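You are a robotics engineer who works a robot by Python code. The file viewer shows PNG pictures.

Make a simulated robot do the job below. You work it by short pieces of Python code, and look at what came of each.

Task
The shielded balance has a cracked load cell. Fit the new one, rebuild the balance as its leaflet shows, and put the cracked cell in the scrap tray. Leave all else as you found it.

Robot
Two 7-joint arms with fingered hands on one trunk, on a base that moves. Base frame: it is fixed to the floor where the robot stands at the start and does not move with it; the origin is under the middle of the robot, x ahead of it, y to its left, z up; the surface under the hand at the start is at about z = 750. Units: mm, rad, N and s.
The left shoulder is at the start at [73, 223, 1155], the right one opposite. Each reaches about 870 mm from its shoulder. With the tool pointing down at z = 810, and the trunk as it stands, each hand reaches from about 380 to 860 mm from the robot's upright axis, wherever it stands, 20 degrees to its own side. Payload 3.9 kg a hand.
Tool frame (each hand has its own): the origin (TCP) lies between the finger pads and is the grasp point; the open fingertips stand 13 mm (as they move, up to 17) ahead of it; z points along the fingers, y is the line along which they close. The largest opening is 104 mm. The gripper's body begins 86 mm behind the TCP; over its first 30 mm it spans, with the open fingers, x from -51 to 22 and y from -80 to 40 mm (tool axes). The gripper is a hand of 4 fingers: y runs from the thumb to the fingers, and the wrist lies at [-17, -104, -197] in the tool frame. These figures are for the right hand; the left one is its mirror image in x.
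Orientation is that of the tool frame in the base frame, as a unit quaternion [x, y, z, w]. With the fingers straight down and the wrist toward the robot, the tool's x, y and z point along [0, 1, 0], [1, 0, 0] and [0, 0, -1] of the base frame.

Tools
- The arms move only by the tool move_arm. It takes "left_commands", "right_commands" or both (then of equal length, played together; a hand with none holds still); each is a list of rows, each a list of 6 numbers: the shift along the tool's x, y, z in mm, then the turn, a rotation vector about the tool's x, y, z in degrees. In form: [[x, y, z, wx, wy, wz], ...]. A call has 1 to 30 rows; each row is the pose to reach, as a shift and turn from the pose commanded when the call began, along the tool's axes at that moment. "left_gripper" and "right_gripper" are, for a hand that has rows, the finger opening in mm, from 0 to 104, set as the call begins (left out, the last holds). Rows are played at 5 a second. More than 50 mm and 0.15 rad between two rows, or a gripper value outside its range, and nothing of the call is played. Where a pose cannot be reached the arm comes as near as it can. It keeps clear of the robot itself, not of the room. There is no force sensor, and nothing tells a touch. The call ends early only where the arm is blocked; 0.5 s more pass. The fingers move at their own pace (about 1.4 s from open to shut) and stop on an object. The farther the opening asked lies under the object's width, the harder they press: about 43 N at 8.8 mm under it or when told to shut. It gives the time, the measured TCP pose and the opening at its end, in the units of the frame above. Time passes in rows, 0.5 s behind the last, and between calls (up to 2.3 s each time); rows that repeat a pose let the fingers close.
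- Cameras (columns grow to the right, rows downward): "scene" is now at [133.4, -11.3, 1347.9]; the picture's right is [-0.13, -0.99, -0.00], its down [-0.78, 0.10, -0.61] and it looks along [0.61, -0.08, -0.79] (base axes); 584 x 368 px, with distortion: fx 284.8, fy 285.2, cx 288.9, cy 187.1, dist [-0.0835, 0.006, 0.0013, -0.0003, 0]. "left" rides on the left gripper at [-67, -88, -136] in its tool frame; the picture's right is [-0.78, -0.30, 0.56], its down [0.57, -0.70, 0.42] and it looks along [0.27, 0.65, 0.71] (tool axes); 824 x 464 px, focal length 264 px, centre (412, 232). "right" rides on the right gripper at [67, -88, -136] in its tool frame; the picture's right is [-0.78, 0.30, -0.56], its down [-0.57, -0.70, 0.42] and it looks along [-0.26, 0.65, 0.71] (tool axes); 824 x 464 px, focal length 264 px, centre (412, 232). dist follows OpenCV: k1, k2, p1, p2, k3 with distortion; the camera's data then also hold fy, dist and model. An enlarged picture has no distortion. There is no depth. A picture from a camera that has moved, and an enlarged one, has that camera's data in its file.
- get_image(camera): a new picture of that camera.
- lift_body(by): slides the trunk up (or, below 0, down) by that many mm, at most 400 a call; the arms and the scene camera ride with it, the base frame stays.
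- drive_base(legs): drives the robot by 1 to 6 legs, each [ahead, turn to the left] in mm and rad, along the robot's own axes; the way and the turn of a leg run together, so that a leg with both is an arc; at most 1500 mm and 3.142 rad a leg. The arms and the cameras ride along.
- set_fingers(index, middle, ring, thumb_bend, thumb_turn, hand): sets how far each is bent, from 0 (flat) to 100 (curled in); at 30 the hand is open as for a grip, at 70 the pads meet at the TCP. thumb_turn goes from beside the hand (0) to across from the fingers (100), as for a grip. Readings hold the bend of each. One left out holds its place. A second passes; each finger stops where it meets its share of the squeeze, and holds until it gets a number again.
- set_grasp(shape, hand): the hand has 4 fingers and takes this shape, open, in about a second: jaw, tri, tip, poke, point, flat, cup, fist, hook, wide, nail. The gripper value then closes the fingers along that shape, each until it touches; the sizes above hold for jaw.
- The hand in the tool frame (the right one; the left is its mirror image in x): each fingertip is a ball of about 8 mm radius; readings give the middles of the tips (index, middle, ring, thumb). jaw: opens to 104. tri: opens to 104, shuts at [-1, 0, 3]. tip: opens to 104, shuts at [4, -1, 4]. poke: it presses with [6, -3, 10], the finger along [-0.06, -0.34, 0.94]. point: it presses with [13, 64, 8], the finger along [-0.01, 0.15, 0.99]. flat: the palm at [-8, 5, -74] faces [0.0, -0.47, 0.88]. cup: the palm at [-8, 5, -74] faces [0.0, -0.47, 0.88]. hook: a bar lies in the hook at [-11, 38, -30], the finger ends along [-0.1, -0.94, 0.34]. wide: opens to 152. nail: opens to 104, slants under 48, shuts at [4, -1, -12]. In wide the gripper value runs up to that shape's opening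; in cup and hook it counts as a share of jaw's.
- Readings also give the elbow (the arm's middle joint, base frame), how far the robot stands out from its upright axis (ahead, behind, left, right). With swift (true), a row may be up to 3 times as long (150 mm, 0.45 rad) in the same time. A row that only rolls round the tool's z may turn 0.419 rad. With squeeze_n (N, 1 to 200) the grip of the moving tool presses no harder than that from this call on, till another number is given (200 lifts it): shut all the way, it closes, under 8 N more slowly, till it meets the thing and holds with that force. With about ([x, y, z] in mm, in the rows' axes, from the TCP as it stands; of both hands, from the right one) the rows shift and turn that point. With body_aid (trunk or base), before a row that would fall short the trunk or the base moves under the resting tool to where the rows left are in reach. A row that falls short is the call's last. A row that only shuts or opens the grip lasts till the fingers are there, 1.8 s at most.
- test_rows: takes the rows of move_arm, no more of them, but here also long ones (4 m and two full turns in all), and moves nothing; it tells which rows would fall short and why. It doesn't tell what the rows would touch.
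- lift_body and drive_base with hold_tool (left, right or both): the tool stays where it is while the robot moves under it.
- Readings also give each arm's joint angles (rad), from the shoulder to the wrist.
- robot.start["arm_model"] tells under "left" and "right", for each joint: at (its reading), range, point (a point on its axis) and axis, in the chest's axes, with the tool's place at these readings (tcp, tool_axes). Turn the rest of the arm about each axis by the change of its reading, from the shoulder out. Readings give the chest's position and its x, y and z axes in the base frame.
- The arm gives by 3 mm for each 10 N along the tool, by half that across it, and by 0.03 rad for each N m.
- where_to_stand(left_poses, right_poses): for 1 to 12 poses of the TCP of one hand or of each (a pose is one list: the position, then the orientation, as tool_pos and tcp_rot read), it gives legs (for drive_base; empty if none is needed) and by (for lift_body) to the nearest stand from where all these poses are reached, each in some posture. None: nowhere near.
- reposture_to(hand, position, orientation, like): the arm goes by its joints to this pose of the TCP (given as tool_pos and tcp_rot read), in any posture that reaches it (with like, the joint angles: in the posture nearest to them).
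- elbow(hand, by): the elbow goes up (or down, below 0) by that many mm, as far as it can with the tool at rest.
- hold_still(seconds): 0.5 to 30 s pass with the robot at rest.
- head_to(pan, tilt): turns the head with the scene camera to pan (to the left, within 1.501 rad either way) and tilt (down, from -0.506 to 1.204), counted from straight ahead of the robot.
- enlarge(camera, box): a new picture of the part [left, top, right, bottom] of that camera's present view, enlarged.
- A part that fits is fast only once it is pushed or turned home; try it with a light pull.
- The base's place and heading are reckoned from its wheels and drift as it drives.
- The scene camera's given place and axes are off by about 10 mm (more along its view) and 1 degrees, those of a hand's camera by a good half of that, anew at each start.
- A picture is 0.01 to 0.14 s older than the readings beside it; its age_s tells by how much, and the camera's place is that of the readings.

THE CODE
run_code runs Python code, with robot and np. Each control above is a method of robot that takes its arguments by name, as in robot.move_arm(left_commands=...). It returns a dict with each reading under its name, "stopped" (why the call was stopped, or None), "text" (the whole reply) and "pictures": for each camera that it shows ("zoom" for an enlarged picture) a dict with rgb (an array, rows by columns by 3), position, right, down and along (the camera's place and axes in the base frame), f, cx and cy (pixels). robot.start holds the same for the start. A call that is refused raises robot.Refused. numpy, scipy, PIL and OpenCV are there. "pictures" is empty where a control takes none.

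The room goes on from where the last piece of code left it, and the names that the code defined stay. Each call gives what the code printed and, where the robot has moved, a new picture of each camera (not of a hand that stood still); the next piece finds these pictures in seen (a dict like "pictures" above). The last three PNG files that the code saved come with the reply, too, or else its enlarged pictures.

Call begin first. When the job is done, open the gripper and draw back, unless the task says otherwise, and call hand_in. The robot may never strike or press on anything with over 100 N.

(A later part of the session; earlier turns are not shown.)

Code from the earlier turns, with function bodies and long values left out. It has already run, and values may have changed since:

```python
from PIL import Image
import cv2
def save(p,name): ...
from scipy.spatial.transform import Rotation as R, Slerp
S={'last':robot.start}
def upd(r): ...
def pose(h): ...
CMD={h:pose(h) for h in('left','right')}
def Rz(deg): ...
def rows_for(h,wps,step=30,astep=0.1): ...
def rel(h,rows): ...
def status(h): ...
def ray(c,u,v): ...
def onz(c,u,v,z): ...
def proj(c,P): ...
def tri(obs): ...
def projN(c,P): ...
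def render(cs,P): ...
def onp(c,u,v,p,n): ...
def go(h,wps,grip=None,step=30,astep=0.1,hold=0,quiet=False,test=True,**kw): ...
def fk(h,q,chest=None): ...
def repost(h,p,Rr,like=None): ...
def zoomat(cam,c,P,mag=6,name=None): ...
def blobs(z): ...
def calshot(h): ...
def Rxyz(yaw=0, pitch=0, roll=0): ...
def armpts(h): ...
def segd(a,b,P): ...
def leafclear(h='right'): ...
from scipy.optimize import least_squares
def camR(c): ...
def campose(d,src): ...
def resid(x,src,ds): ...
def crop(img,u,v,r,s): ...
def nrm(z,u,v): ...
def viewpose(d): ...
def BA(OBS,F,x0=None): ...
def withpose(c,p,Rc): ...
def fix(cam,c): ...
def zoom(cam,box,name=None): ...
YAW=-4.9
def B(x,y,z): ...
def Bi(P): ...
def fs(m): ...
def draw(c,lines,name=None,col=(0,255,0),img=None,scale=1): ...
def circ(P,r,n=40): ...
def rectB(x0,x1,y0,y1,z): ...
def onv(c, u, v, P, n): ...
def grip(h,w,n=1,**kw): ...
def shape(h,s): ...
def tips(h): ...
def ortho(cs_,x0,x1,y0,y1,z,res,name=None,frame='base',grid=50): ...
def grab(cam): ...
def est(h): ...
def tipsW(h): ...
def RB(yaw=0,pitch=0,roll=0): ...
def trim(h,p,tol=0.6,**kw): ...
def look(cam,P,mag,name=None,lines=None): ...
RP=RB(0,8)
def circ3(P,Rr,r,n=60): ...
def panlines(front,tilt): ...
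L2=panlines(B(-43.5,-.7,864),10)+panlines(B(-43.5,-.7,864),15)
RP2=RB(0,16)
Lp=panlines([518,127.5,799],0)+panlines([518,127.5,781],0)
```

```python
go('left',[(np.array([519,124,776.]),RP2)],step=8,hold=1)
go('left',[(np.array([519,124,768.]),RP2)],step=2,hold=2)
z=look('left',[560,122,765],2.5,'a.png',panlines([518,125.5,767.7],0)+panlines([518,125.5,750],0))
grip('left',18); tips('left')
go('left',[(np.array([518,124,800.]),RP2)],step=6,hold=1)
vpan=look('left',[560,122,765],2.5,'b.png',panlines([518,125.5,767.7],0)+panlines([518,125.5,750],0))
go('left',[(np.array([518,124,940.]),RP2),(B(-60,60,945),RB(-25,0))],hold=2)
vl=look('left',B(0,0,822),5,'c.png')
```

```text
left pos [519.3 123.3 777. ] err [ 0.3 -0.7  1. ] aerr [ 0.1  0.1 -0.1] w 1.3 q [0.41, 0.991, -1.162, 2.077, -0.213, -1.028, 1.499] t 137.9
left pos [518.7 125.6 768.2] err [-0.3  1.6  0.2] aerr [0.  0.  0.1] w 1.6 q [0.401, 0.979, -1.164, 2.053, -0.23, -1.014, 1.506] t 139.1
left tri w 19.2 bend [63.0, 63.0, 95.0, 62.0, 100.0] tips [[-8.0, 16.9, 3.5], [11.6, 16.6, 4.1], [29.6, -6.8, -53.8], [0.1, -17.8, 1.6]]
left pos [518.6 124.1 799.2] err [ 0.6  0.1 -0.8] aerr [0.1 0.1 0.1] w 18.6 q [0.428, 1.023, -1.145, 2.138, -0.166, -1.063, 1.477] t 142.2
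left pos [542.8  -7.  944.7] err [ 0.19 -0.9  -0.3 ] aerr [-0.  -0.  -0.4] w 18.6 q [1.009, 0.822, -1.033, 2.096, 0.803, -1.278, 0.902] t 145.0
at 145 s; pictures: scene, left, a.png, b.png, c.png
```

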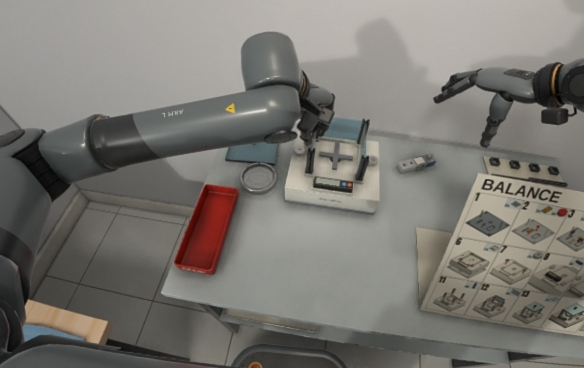

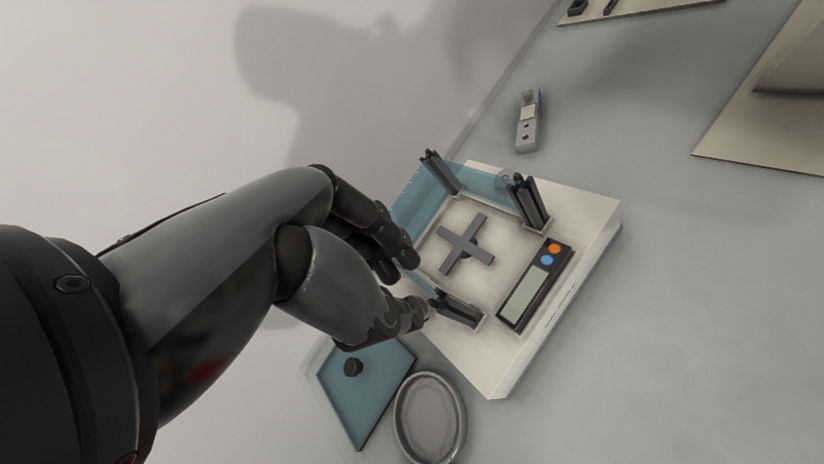

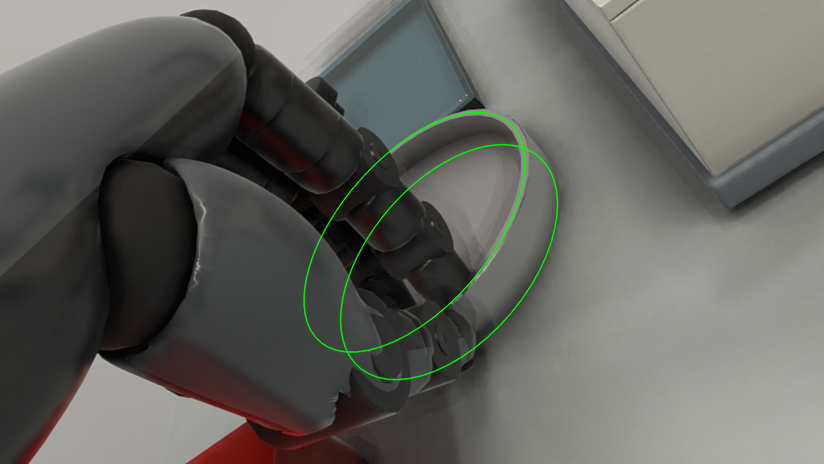

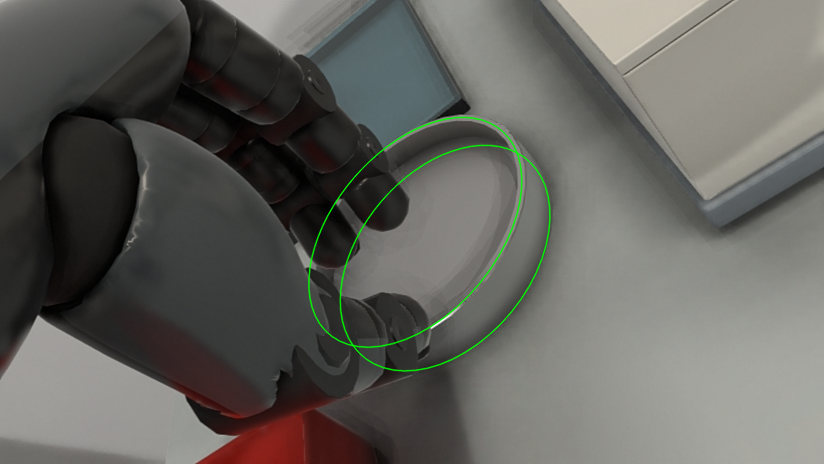

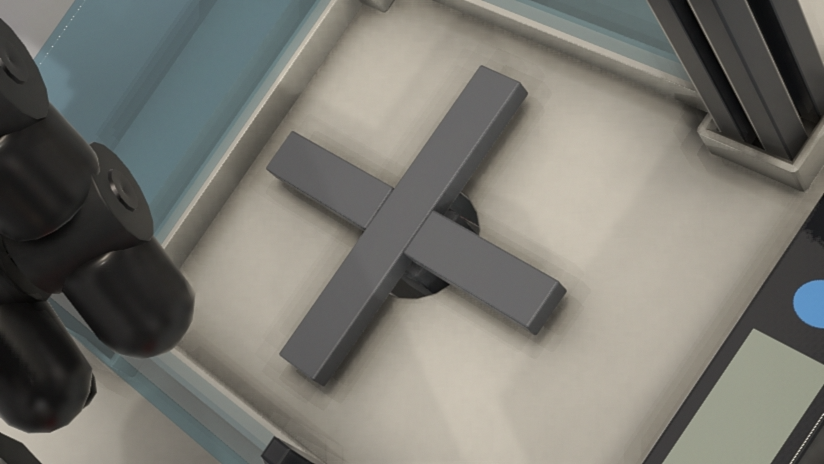

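```python
vr=look('right',B(0,0,820),6)
for n,a,b in [('left arm front',(279,353),(351,73)),('left arm back',(315,377),(406,78)),('right arm front',(481,65),(457,364)),('right arm back',(520,82),(512,362)),('back L',(266,168),(604,201)),('back R',(293,131),(617,239))]:
    P,e=tri([(vl,*a),(vr,*b)]); print(n,Bi(P),e)
for n,a,b in [('L back',(279,353),(406,78)),('L front',(315,377),(351,73)),('R back',(481,65),(512,362)),('R front',(520,82),(457,364))]:
    P,e=tri([(vl,*a),(vr,*b)]); print(n,Bi(P),e)
def crosslines(c,Rr,L=39.5,w=5.5,t=5):
    o=[]
    for dz in(0,-t):
        pts=[(L,w),(w,w),(w,L),(-w,L),(-w,w),(-L,w),(-L,-w),(-w,-w),(-w,-L),(w,-L),(w,-w),(L,-w),(L,w)]
        o.append([np.array(c)+Rr.apply([x,y,dz]) for x,y in pts])
    return o
L=crosslines(B(0.5,0,827),Rz(YAW))+[circ(B(0,0,816),14)]
draw(vl,L,'a.png');draw(vr,L,'b.png');
```

```text
left arm front [ -0.62  39.66 830.59] [4.7 4.7]
left arm back [  4.82  41.2  821.94] [4.88 4.88]
right arm front [ -1.04 -40.65 829.67] [4.71 4.71]
right arm back [  2.36 -42.11 824.51] [4.83 4.83]
back L [ 43.08   5.08 826.15] [0. 0.]
back R [ 42.48  -6.48 826.13] [0.17 0.17]
L back [  8.37  40.8  825.66] [0.05 0.05]
L front [ -3.62  40.4  826.16] [0.07 0.07]
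R back [  6.62 -41.34 826.72] [0.01 0.01]
R front [ -4.81 -41.29 826.82] [0.04 0.04]
at 145 s; pictures: a.png, b.png
```

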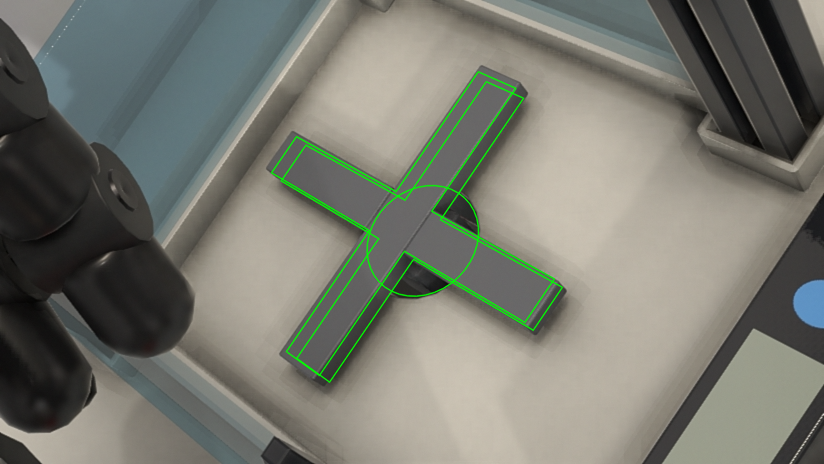

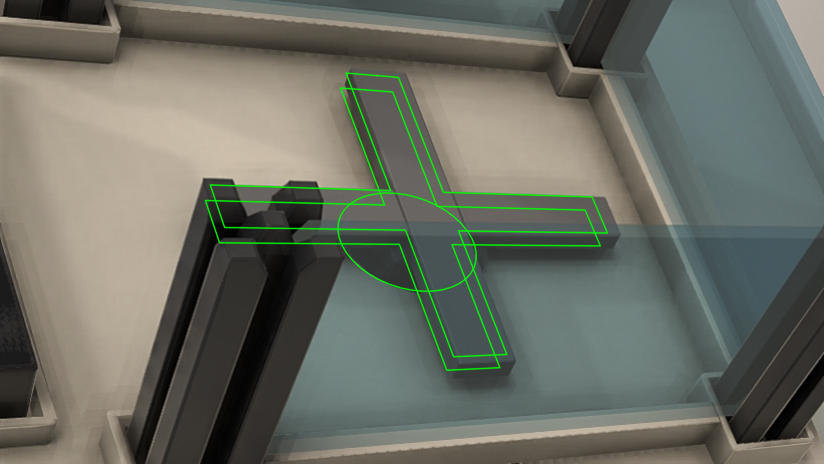

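```python
RC=RB(-1,3)
go('left',[(B(1.2,-26.5,945),RC)],grip=26,hold=2); tips('left')
go('left',[(B(1.2,-26.5,905),RC)],step=12,hold=1)
go('left',[(B(1.2,-26.5,850),RC)],step=8,hold=1)
print(Bi(tipsW('left')))
look('left',B(0,-30,850),2.5,'a.png');look('right',B(0,-30,860),3.5,'b.png');
```

```text
left pos [595.8 -95.4 946.2] err [-0.4   2.11  1.2 ] aerr [-0.   0.1  0.1] w 25.5 q [1.185, 0.419, -1.152, 1.696, 0.574, -1.491, 1.326] t 146.6
left tri w 25.5 bend [60.0, 60.0, 95.0, 60.0, 100.0] tips [[-8.8, 20.6, 3.7], [10.9, 20.3, 3.8], [29.6, -6.8, -53.8], [0.5, -21.6, 3.2]]
left pos [595.6 -98.3 904.2] err [-0.6  -0.79 -0.8 ] aerr [-0.   0.1 -0.1] w 25.5 q [1.127, 0.4, -1.206, 1.658, 0.506, -1.426, 1.347] t 147.7
left pos [595.6 -97.4 850.1] err [-0.6   0.11  0.1 ] aerr [-0.   0.1 -0.1] w 25.5 q [1.07, 0.379, -1.281, 1.592, 0.435, -1.333, 1.388] t 149.5
[[ 21.89 -35.82 847.11]
 [ 21.99 -16.12 847.  ]
 [ -7.64   3.17 903.15]
 [-20.09 -25.67 845.46]]
at 150 s; pictures: scene, left, a.png, b.png
```

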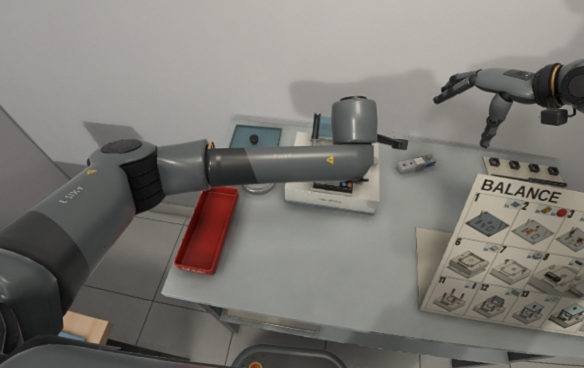

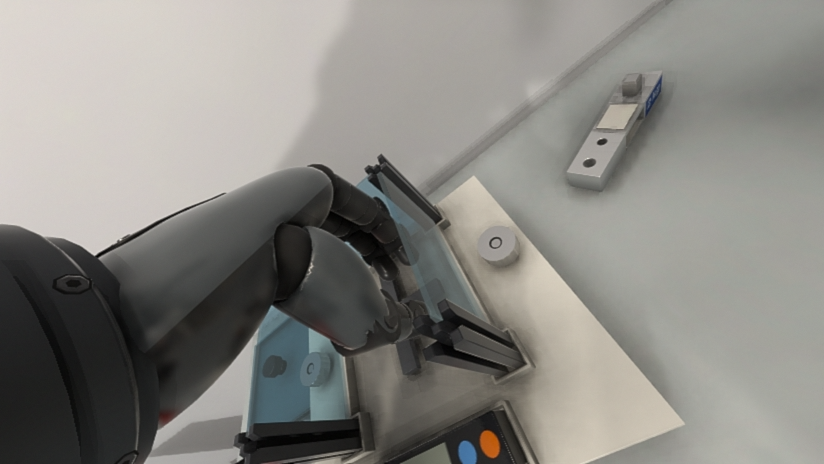

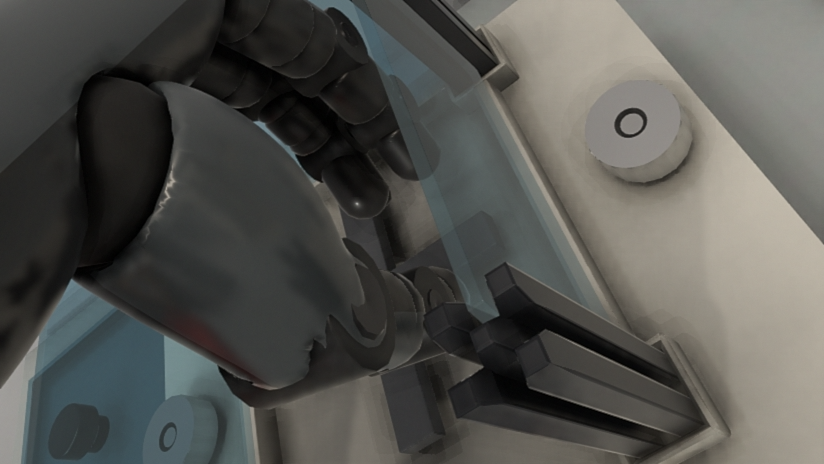

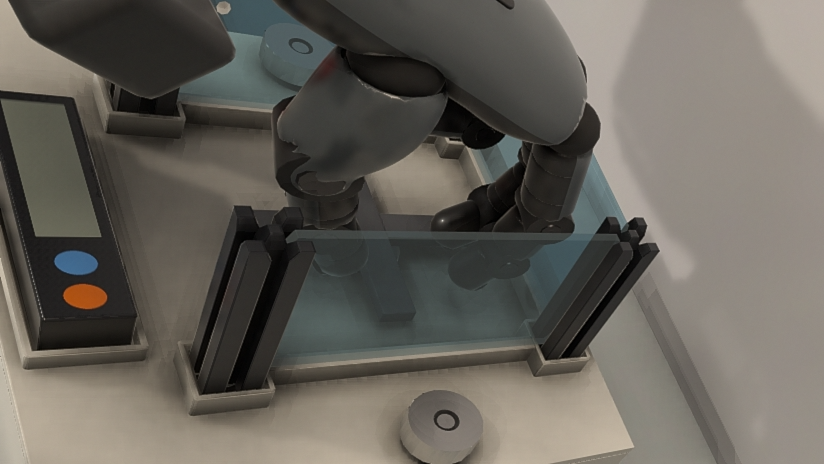

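```python
c=grab('left'); z=zoomat('left',c,B(-20,-30,880),2)
L=[]
for dz in(0,11,22):
    L+=[rectB(-54,-48.5,-54,-48.5,897+dz),rectB(-65.5,-60,-54,-48.5,897+dz),[B(-49,-55.5,894+dz),B(49,-55.5,894+dz)],rectB(48.5,54,-54,-48.5,897+dz)]
draw(z,L,'a.png',scale=2);
```

```text
at 150 s; pictures: a.png
```

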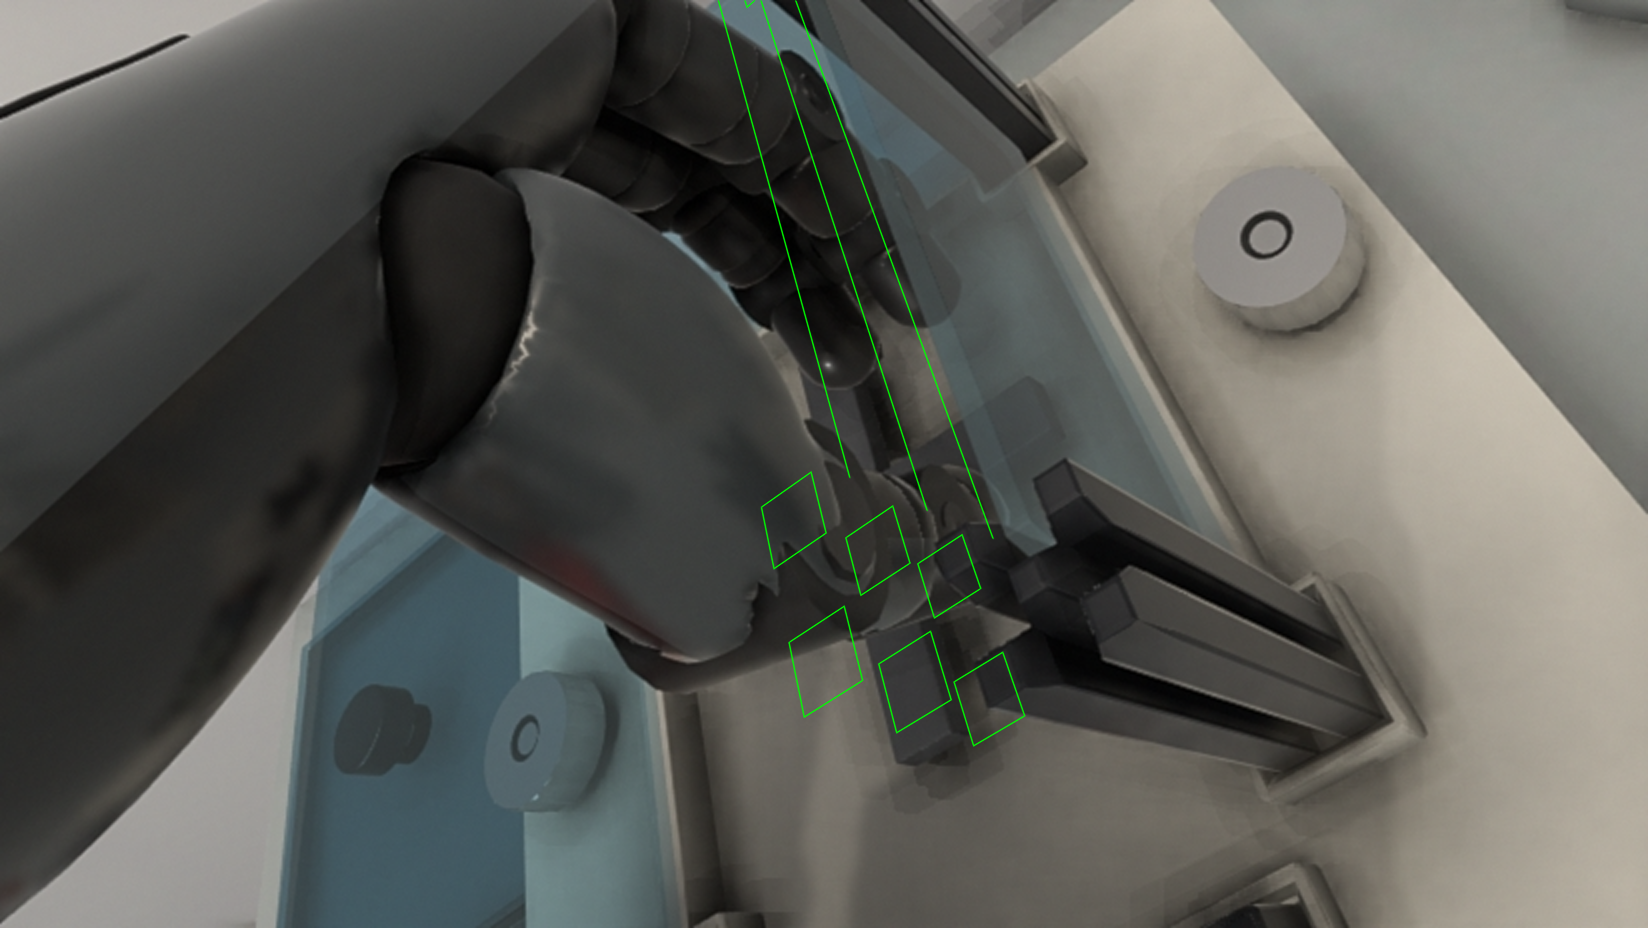

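```python
RC=RB(-1,3,-2)
go('left',[(B(1.2,-26.3,838),RC)],step=4,hold=1); print(Bi(tipsW('left')))
look('right',B(-30,-40,880),5,'a.png')
go('left',[(B(1.2,-26.3,828.3),RC)],step=3,hold=1); print(Bi(tipsW('left')))
look('left',B(-10,-30,850),3,'b.png');look('right',B(-10,-30,850),4,'c.png');
```

```text
left pos [597.8 -97.9 838.3] err [ 1.58 -0.59  0.3 ] aerr [-0.   0.1  0. ] w 25.5 q [1.042, 0.38, -1.281, 1.576, 0.412, -1.281, 1.401] t 150.7
[[ 23.4  -36.   834.9 ]
 [ 23.48 -16.31 834.08]
 [ -6.2    4.95 889.48]
 [-18.59 -25.96 832.86]]
left pos [596.6 -97.5 829.6] err [ 0.38 -0.19  1.3 ] aerr [-0.   0.1  0. ] w 25.2 q [1.03, 0.377, -1.288, 1.566, 0.401, -1.269, 1.407] t 151.9
[[ 22.43 -35.53 827.6 ]
 [ 22.52 -15.85 826.77]
 [ -7.14   5.44 882.17]
 [-19.55 -25.48 825.56]]
at 152 s; pictures: scene, left, a.png, b.png, c.png
```

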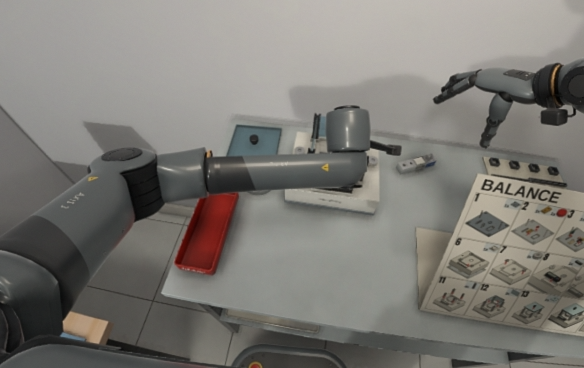

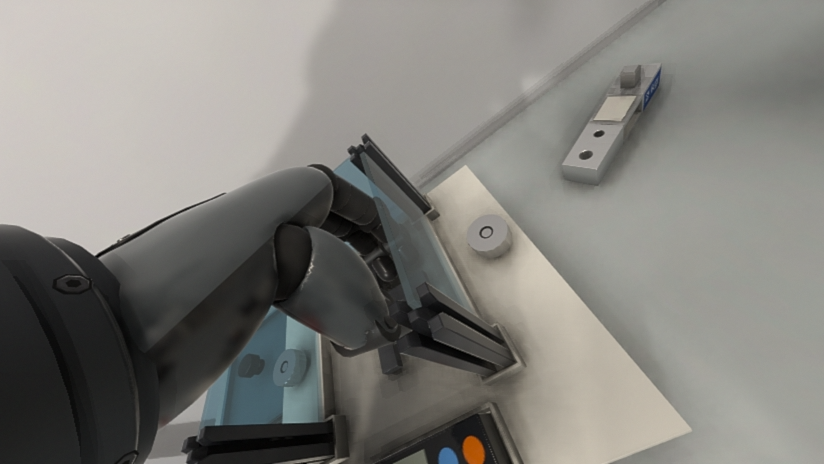

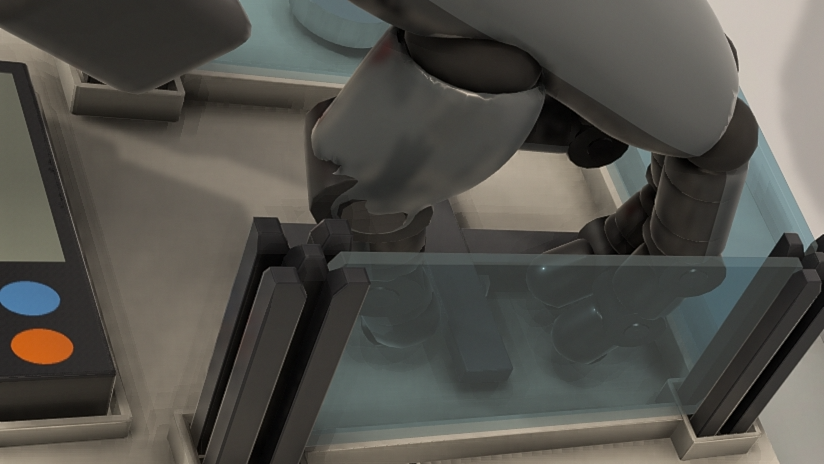

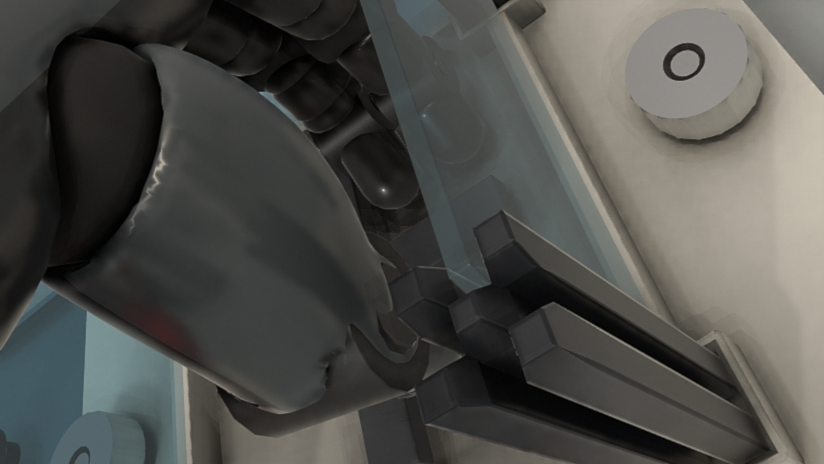

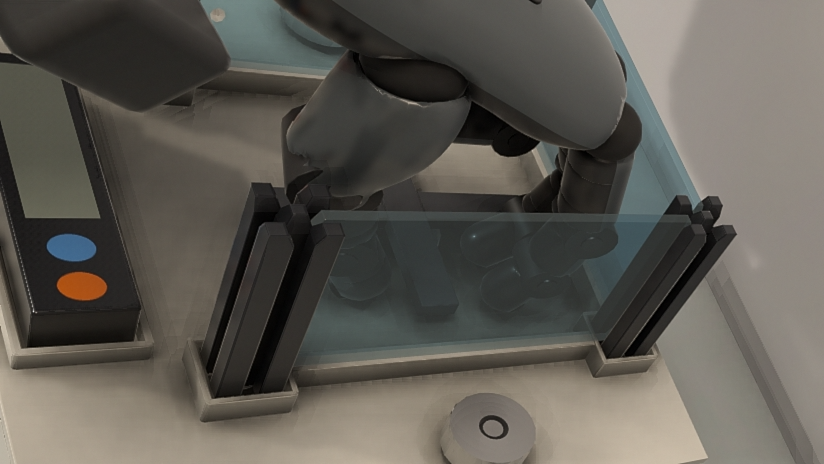

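```python
print(fk('left',S['left_joint angles'])[0],S['chest position'])
go('left',[(B(0.8,-26.3,827.3),RC)],step=3,hold=1); print(Bi(tipsW('left'))); print(fk('left',S['left_joint angles'])[0])
grip('left',0,squeeze_n=12); tips('left'); print(Bi(tipsW('left')))
CROSSPICK=(CMD['left'],est('left'))
def CL(dz,dx=0,dy=0,yaw=-1): return crosslines(B(1.6+dx,-0.3+dy,826.3+dz),Rz(YAW+yaw),41,6,5)[:1]
look('right',B(0,-20,825),6,'a.png',CL(0))
go('left',[(B(0.8,-26.3,833.3),RC)],step=2,hold=1); tips('left')
look('left',B(-20,-10,830),4,'b.png',CL(6));look('right',B(0,-20,825),6,'c.png',CL(6));
```

```text
[596.22 -97.54 829.92] [-0.8, -0.1, 1155.2]
left pos [596.4 -97.4 830.2] err [ 0.58 -0.12  2.9 ] aerr [-0.   0.1  0. ] w 25.3 q [1.03, 0.377, -1.288, 1.567, 0.4, -1.271, 1.407] t 152.5
[[ 21.6  -35.56 828.  ]
 [ 21.68 -15.87 827.17]
 [ -7.99   5.42 882.56]
 [-19.92 -26.31 826.41]]
[597.16 -97.1  829.66]
left tri w 4.0 bend [68.0, 68.0, 97.0, 68.0, 100.0] tips [[-8.6, 10.1, 3.2], [10.5, 9.5, 4.0], [30.3, -7.0, -55.6], [0.1, -13.2, 3.0]]
[[ 10.89 -36.13 827.45]
 [ 10.72 -17.07 825.93]
 [ -8.42   5.23 883.84]
 [-12.21 -27.01 826.13]]
left pos [596.2 -98.2 833.4] err [ 0.38 -0.92  0.1 ] aerr [ 0.1  0.  -0. ] w 3.4 q [1.031, 0.38, -1.283, 1.578, 0.403, -1.279, 1.405] t 155.0
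left tri w 3.4 bend [68.0, 68.0, 100.0, 68.0, 100.0] tips [[-8.6, 10.1, 3.2], [10.5, 9.5, 4.0], [30.0, -5.3, -63.1], [0.1, -13.2, 3.0]]
at 155 s; pictures: scene, left, a.png, b.png, c.png
```

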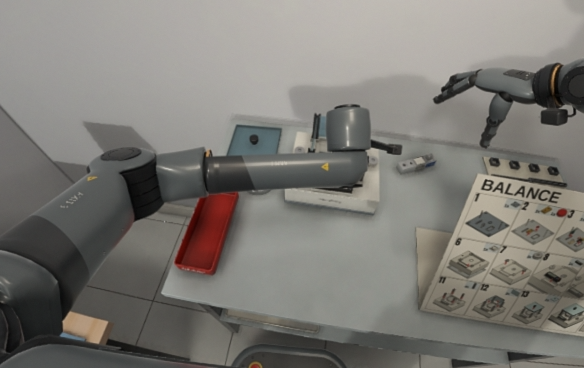

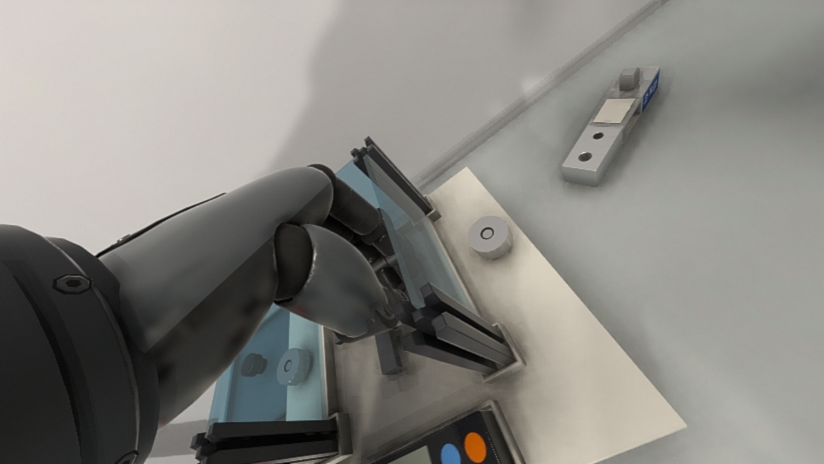

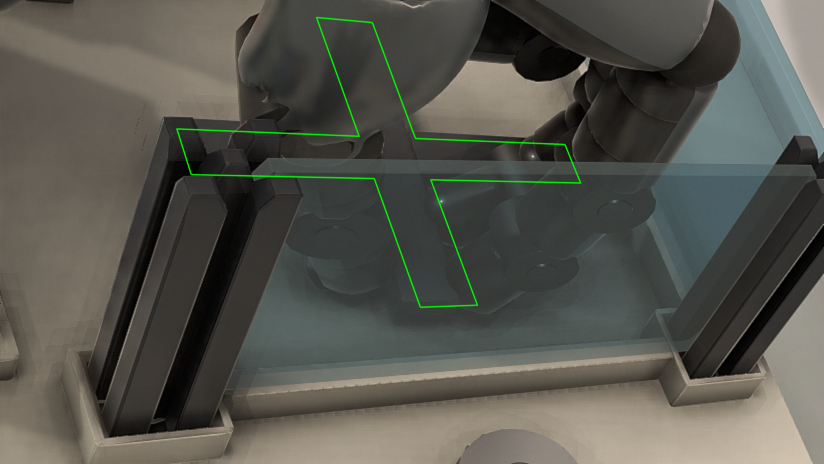

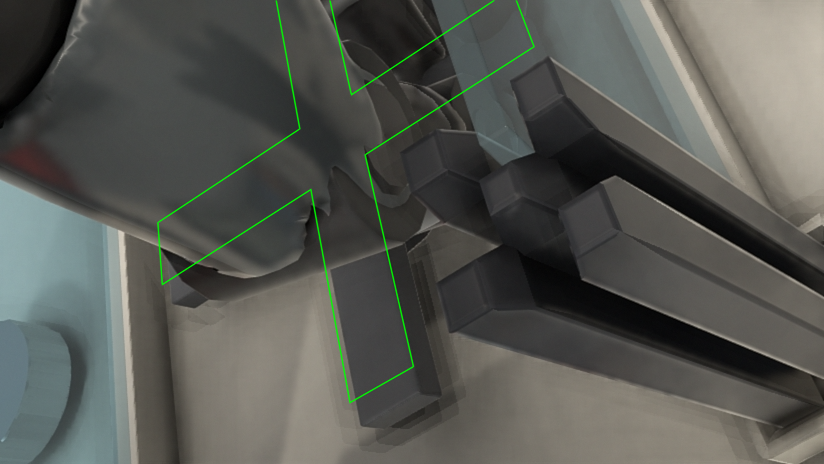

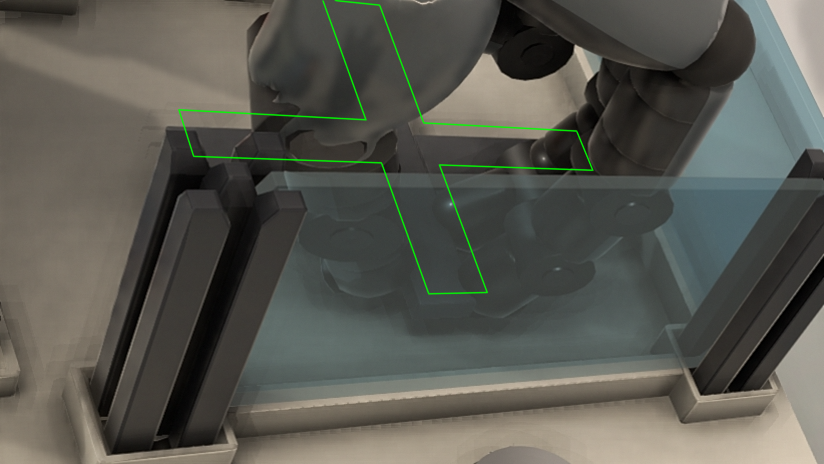

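```python
go('left',[(B(2,-26.3,843.3),RC)],step=2,hold=1); tips('left')
look('left',B(-20,-10,835),4,'b.png',CL(13,-1.5));look('right',B(0,-20,830),6,'c.png',CL(13,-1.5));
```

```text
left pos [597.3 -98.  842.2] err [ 0.28 -0.62 -1.1 ] aerr [ 0.1  0.  -0. ] w 3.4 q [1.051, 0.389, -1.283, 1.592, 0.422, -1.29, 1.407] t 156.5
left tri w 3.4 bend [68.0, 68.0, 100.0, 68.0, 100.0] tips [[-8.6, 10.1, 3.2], [10.5, 9.5, 4.0], [30.0, -5.3, -63.1], [0.1, -13.2, 3.0]]
at 157 s; pictures: scene, left, b.png, c.png
```

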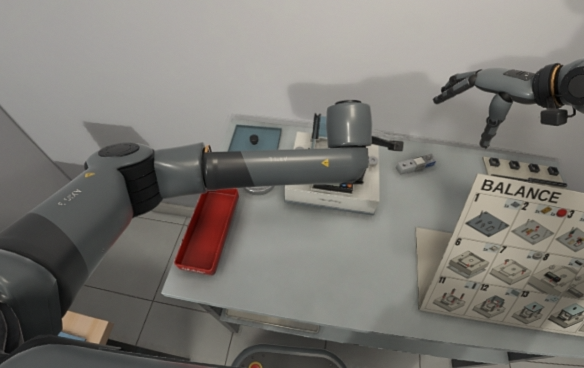

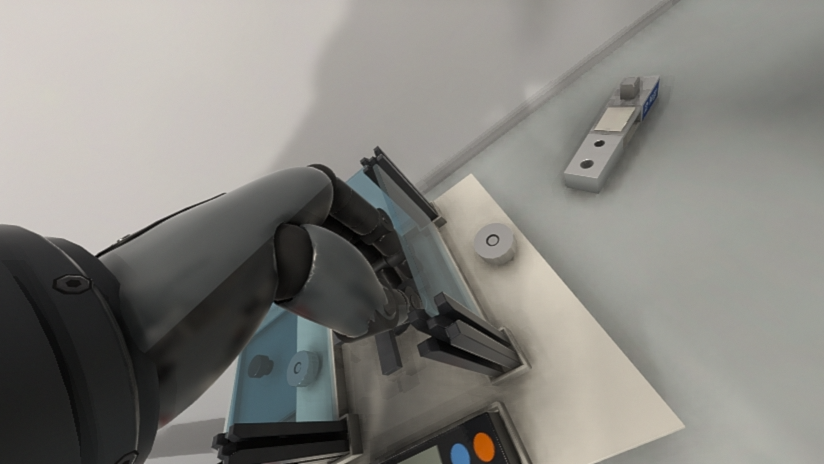

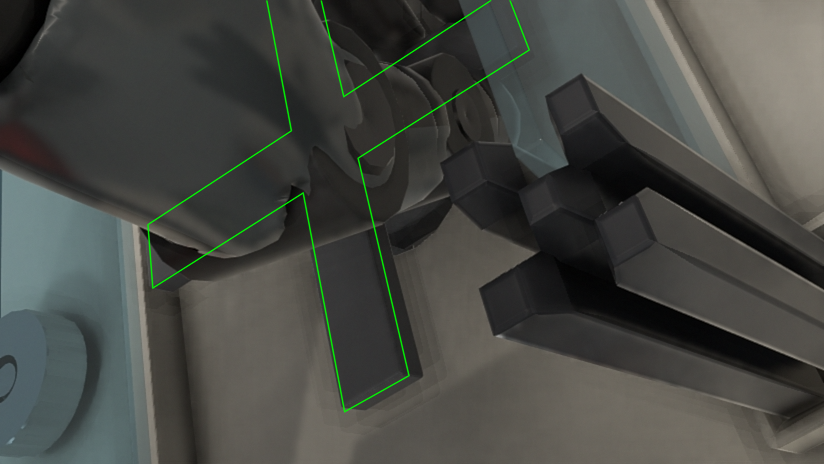

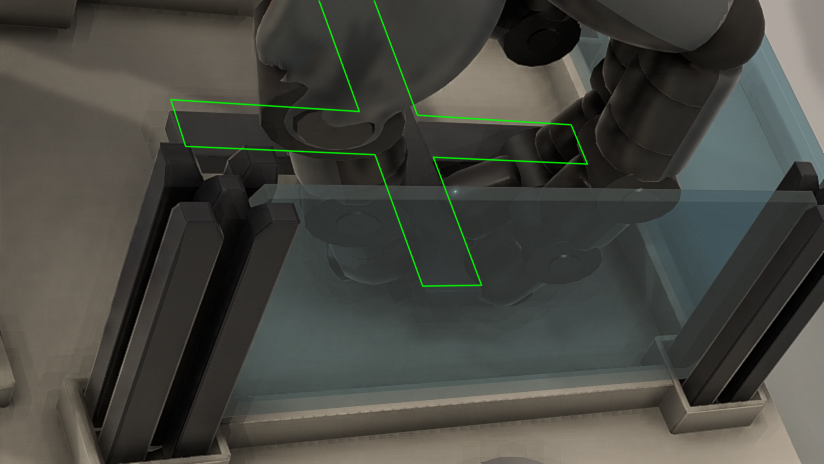

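```python
go('left',[(B(2,-26.3,875),RC)],step=4,hold=0); tips('left')
go('left',[(B(2,-26.3,965),RC)],step=8,hold=1); tips('left')
xa=look('left',B(0,-5,950),3,'a.png');xb=look('right',B(0,-5,945),5,'b.png');xc=look('right',B(0,0,812),6,'c.png',[circ(B(0,0,816),14)]);
```

```text
left pos [596.  -97.1 876. ] err [-1.02  0.28  1.  ] aerr [ 0.1  0.  -0. ] w 3.4 q [1.08, 0.407, -1.232, 1.644, 0.464, -1.353, 1.379] t 158.6
left tri w 3.4 bend [69.0, 68.0, 100.0, 68.0, 100.0] tips [[-8.8, 9.3, 4.2], [11.0, 9.4, 5.2], [30.1, -3.9, -64.0], [1.2, -14.4, 3.1]]
left pos [598.6 -96.6 966.1] err [1.58 0.78 1.1 ] aerr [ 0.1  0.  -0. ] w 3.4 q [1.199, 0.44, -1.117, 1.719, 0.609, -1.489, 1.325] t 161.6
left tri w 3.4 bend [69.0, 68.0, 100.0, 68.0, 100.0] tips [[-8.8, 9.3, 4.2], [11.0, 9.4, 5.2], [30.1, -3.9, -64.0], [1.2, -14.4, 3.1]]
at 162 s; pictures: scene, left, a.png, b.png, c.png
```

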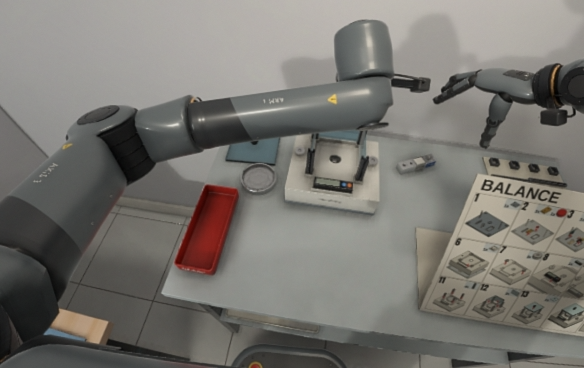

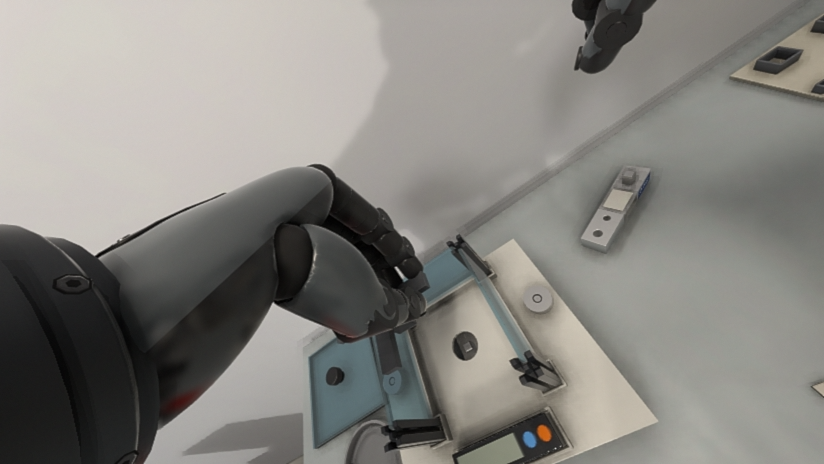

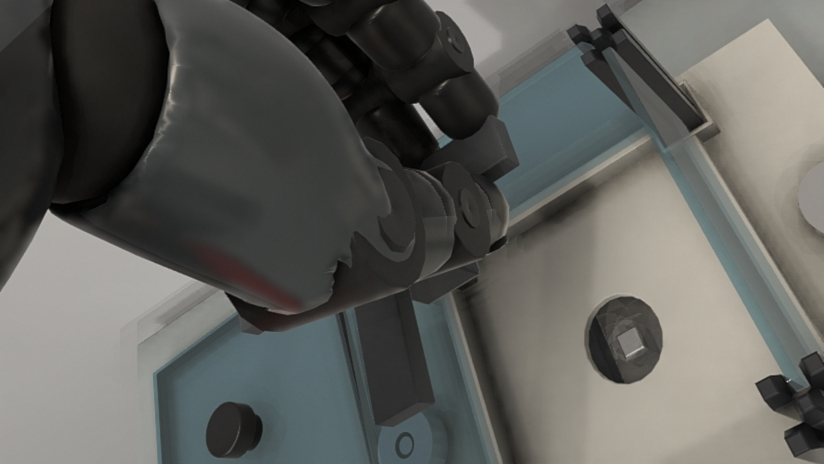

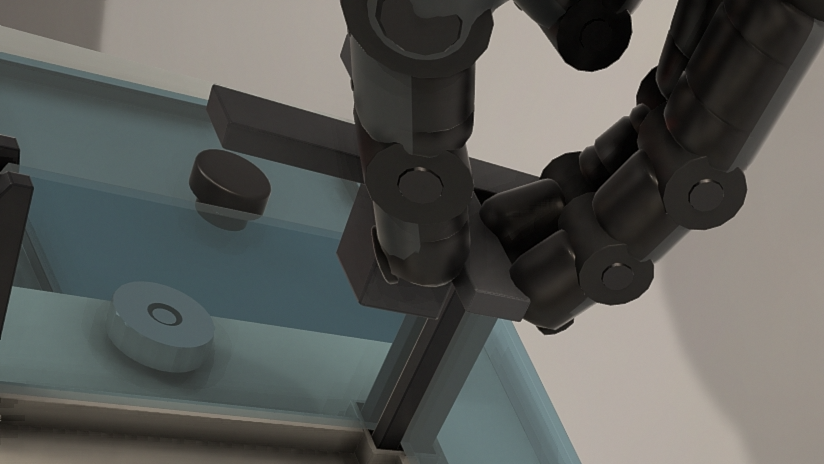

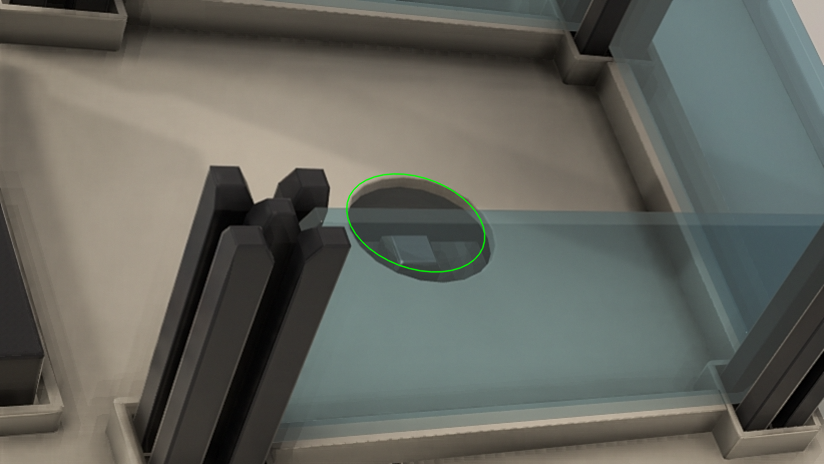

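```python
def fitpose(obs,p0,R0,prior=None):
    def f(x):
        Rr=R.from_rotvec(np.radians(x[3:]))*R0
        o=np.concatenate([proj(c,p0+x[:3]+Rr.apply(m))-[u,v] for c,m,u,v in obs])
        return o if prior is None else np.r_[o,x/np.array(prior)]
    s=least_squares(f,np.zeros(6),loss='soft_l1',f_scale=3)
    print('fit res px',f(s.x)[:2*len(obs)].round(0))
    return p0+s.x[:3],R.from_rotvec(np.radians(s.x[3:]))*R0
def showB(p,Rr): print('B pos',Bi(p),'rot xyz deg',np.degrees((Rz(-YAW)*Rr).as_rotvec()))
obs=[(xa,(-41,6,0),375,423),(xa,(-41,-6,0),416,403),(xa,(6,-41,0),492,116),(xa,(-6,-41,0),506,151),(xb,(-41,6,0),213,85),(xb,(-41,-6,0),227,121),(xb,(-6,-41,0),474,290),(xb,(6,-41,0),530,296)]
pc,Rc=fitpose(obs,B(2,0,961),Rz(YAW)); showB(pc,Rc)
def f(x): return np.concatenate([proj(xb,pc+Rc.apply([a*x[0],b*x[0],-x[1]]))-[u,v] for a,b,u,v in[(-1,1,336,253),(-1,-1,360,305),(1,-1,438,319)]])
s=least_squares(f,[8,30]);print(s.x,s.fun)
def crossmodel(pc,Rc,s=8,h=30):
    sq=[pc+Rc.apply([a*s,b*s,-h]) for a,b in[(1,1),(1,-1),(-1,-1),(-1,1),(1,1)]]
    return crosslines(pc,Rc,41,6,5)[:1]+[sq]
draw(xa,crossmodel(pc,Rc,*s.x),'a.png');draw(xb,crossmodel(pc,Rc,*s.x),'b.png');
print('peg top',Bi(tri([(xa,630,341),(xc,415,249)])[0]))
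```

```text
fit res px [ 2.  1.  5. -4. -1.  1.  0. 10.  1. -2.  4.  0. -1. -6. -1.  1.]
B pos [  2.8    2.79 957.43] rot xyz deg [-4.33  0.17 -2.25]
[ 8.66 32.28] [-1.07 -0.62 -0.97 -1.22 -1.89  0.35]
peg top [  2.4    1.21 804.65]
at 162 s; pictures: a.png, b.png
```

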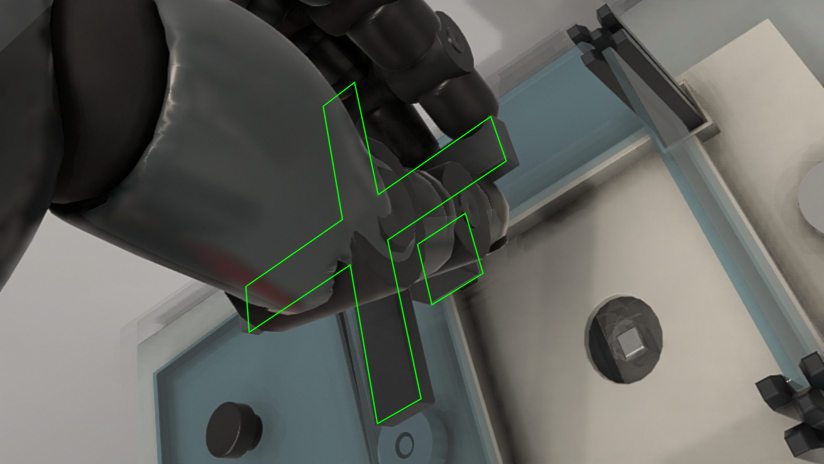

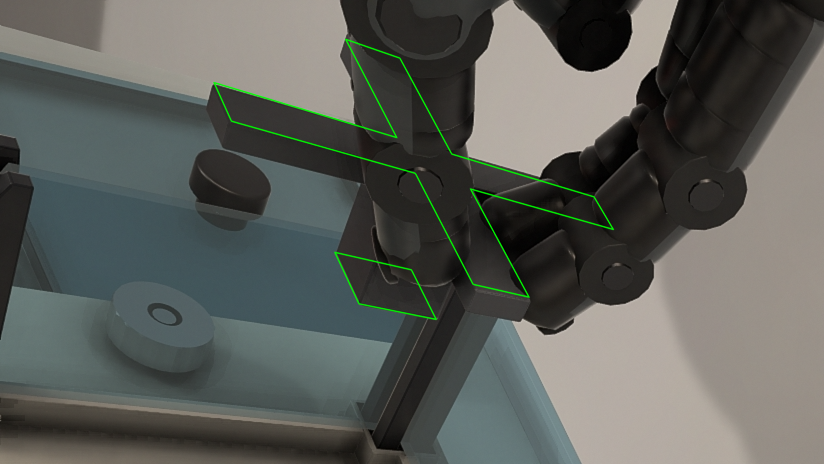

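```python
ph,Rh=est('left'); INH=(Rh.inv().apply(pc-ph),Rh.inv()*Rc); print(INH[0])
def handfor(po,Ro,inh=None):
    t,Ri=INH if inh is None else inh
    Rh=Ro*Ri.inv(); return np.array(po,float)-Rh.apply(t),Rh
Rx=Rz(YAW-45)
go('left',[(np.array([480,-90,965.]),RC)],step=15)
go('left',[handfor([420,-90,930],Rx)],step=12,astep=0.06)
go('left',[handfor([420,-110,830],Rx)],step=12)
go('left',[handfor([430,-170,800],Rx)],step=10,hold=2); tips('left')
Lc=crossmodel(np.array([430,-170,800.]),Rx,8.6,32.3)
xa=look('left',[430,-170,790],3,'a.png',Lc);xs=look('scene',[430,-170,790],5,'b.png',Lc);xb=look('right',[430,-170,790],5,'c.png',Lc)
```

```text
[28.19 -0.72  7.02]
left pos [479.5 -92.4 966. ] err [-0.5 -2.4  1. ] aerr [-0.1 -0.   0.1] w 4.5 q [1.1, 0.483, -1.155, 2.117, 0.531, -1.742, 1.52] t 163.7
left pos [ 398.7 -109.7  934.6] err [-0.12 -0.69 -1.27] aerr [-0.1  0.1 -0.2] w 4.0 q [1.049, 0.648, -1.246, 2.334, 0.602, -1.328, 0.99] t 166.7
left pos [ 398.9 -131.   836.8] err [ 0.08 -1.99  0.93] aerr [-0.2 -0.1  0.1] w 3.7 q [0.929, 0.55, -1.436, 2.14, 0.349, -1.176, 1.019] t 169.0
left pos [ 407.7 -189.7  804.8] err [-1.12 -0.69 -1.07] aerr [-0.2  0.2 -0.1] w 3.7 q [0.956, 0.342, -1.477, 1.892, 0.328, -1.131, 1.042] t 170.9
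left tri w 3.7 bend [69.0, 68.0, 100.0, 67.0, 100.0] tips [[-8.8, 9.3, 4.2], [10.9, 10.5, 4.8], [30.1, -3.9, -64.0], [0.8, -14.4, 3.4]]
at 171 s; pictures: scene, left, a.png, b.png, c.png
```

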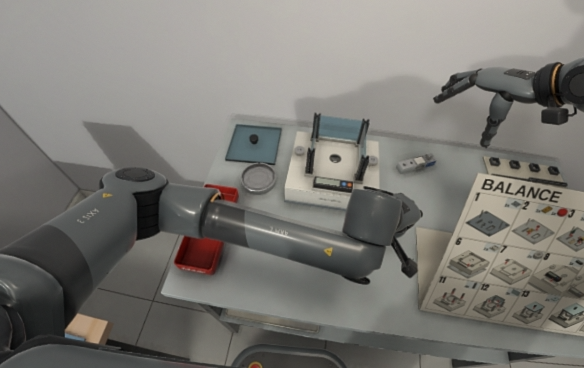

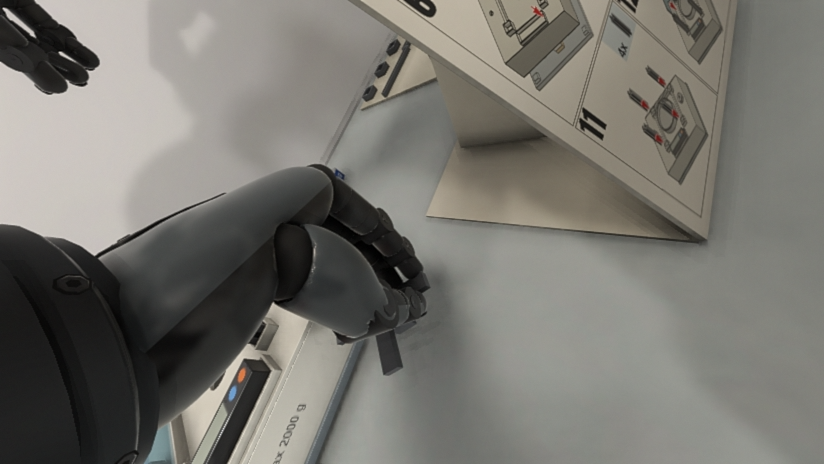

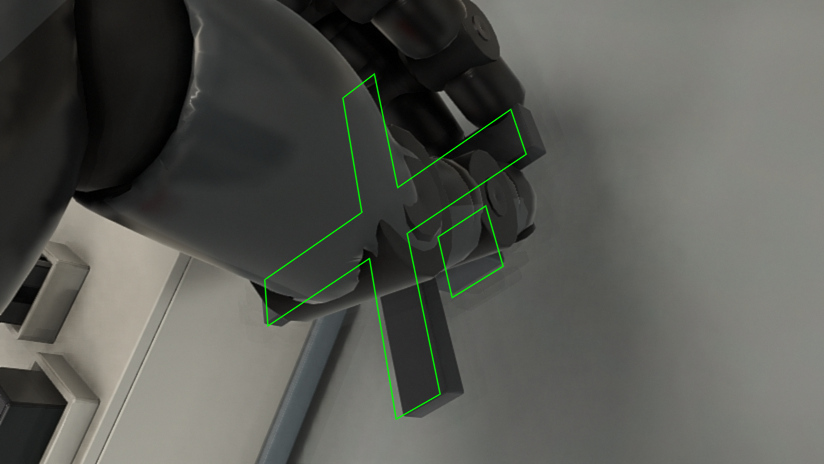

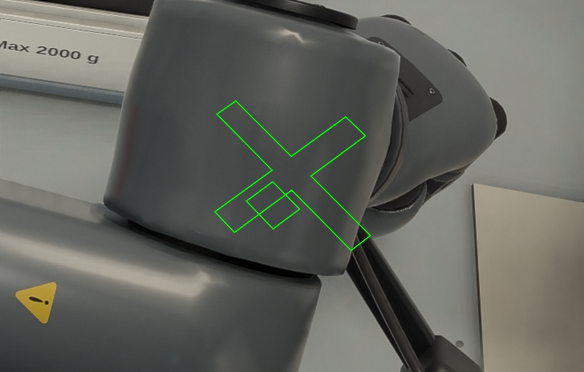

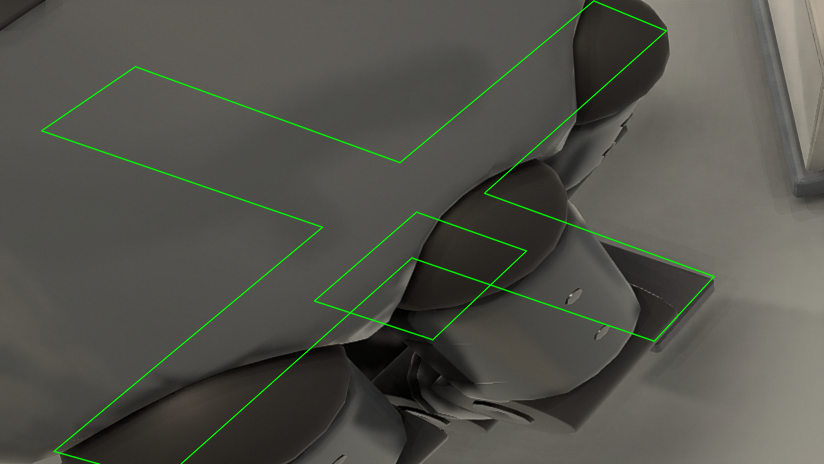

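```python
def shift(a,b,box):
    x0,y0,x1,y1=box
    ga=cv2.cvtColor(a['rgb'],cv2.COLOR_RGB2GRAY).astype(np.float32);gb=cv2.cvtColor(b['rgb'],cv2.COLOR_RGB2GRAY).astype(np.float32)
    m=40; T=ga[y0:y1,x0:x1]; X0,Y0=max(0,x0-m),max(0,y0-m); I=gb[Y0:y1+m,X0:x1+m]
    r=cv2.matchTemplate(I,T,cv2.TM_CCOEFF_NORMED); _,v,_,l=cv2.minMaxLoc(r)
    return (l[0]+X0-x0,l[1]+Y0-y0,round(v,2))
BOX=[330,250,470,385]
za=zoom('left',[290,260,530,395]);ims=[]
for zz in(788,785,783,781.5):
    go('left',[handfor([430,-170,zz],Rx)],step=3,hold=2)
    zb=zoom('left',[290,260,530,395]); print(zz,est('left')[0],shift(za,zb,[300,330,410,420]),shift(za,zb,[420,40,500,120]))
    ims.append(zb['rgb'][:,200:600])
Image.fromarray(np.hstack(ims)).save('a.png')
```

```text
left pos [ 410.2 -189.1  793. ] err [ 1.38 -0.09 -0.87] aerr [-0.2  0.2 -0.1] w 3.7 q [0.942, 0.337, -1.491, 1.864, 0.309, -1.105, 1.042] t 172.2
788 [ 409.6  -189.58  793.28] (0, 0, 0.98) (0, 0, 0.99)
left pos [ 408.9 -190.6  790.9] err [ 0.08 -1.59  0.03] aerr [-0.2  0.2 -0.1] w 3.7 q [0.939, 0.335, -1.492, 1.859, 0.304, -1.1, 1.042] t 172.9
785 [ 409.44 -190.21  790.91] (0, 0, 0.98) (0, 0, 0.99)
left pos [ 407.6 -189.7  790.2] err [-1.22 -0.69  1.33] aerr [-0.1  0.1  0.1] w 3.7 q [0.934, 0.332, -1.496, 1.855, 0.298, -1.098, 1.044] t 173.6
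783 [ 408.14 -190.68  789.47] (0, 0, 0.98) (0, 0, 0.98)
left pos [ 408.6 -189.8  786.8] err [-0.22 -0.79 -0.57] aerr [-0.1  0.1  0.1] w 3.7 q [0.932, 0.332, -1.497, 1.85, 0.295, -1.094, 1.044] t 174.3
781.5 [ 408.79 -190.35  787.53] (0, 0, 0.97) (0, 0, 0.98)
at 174 s; pictures: scene, left, a.png
```

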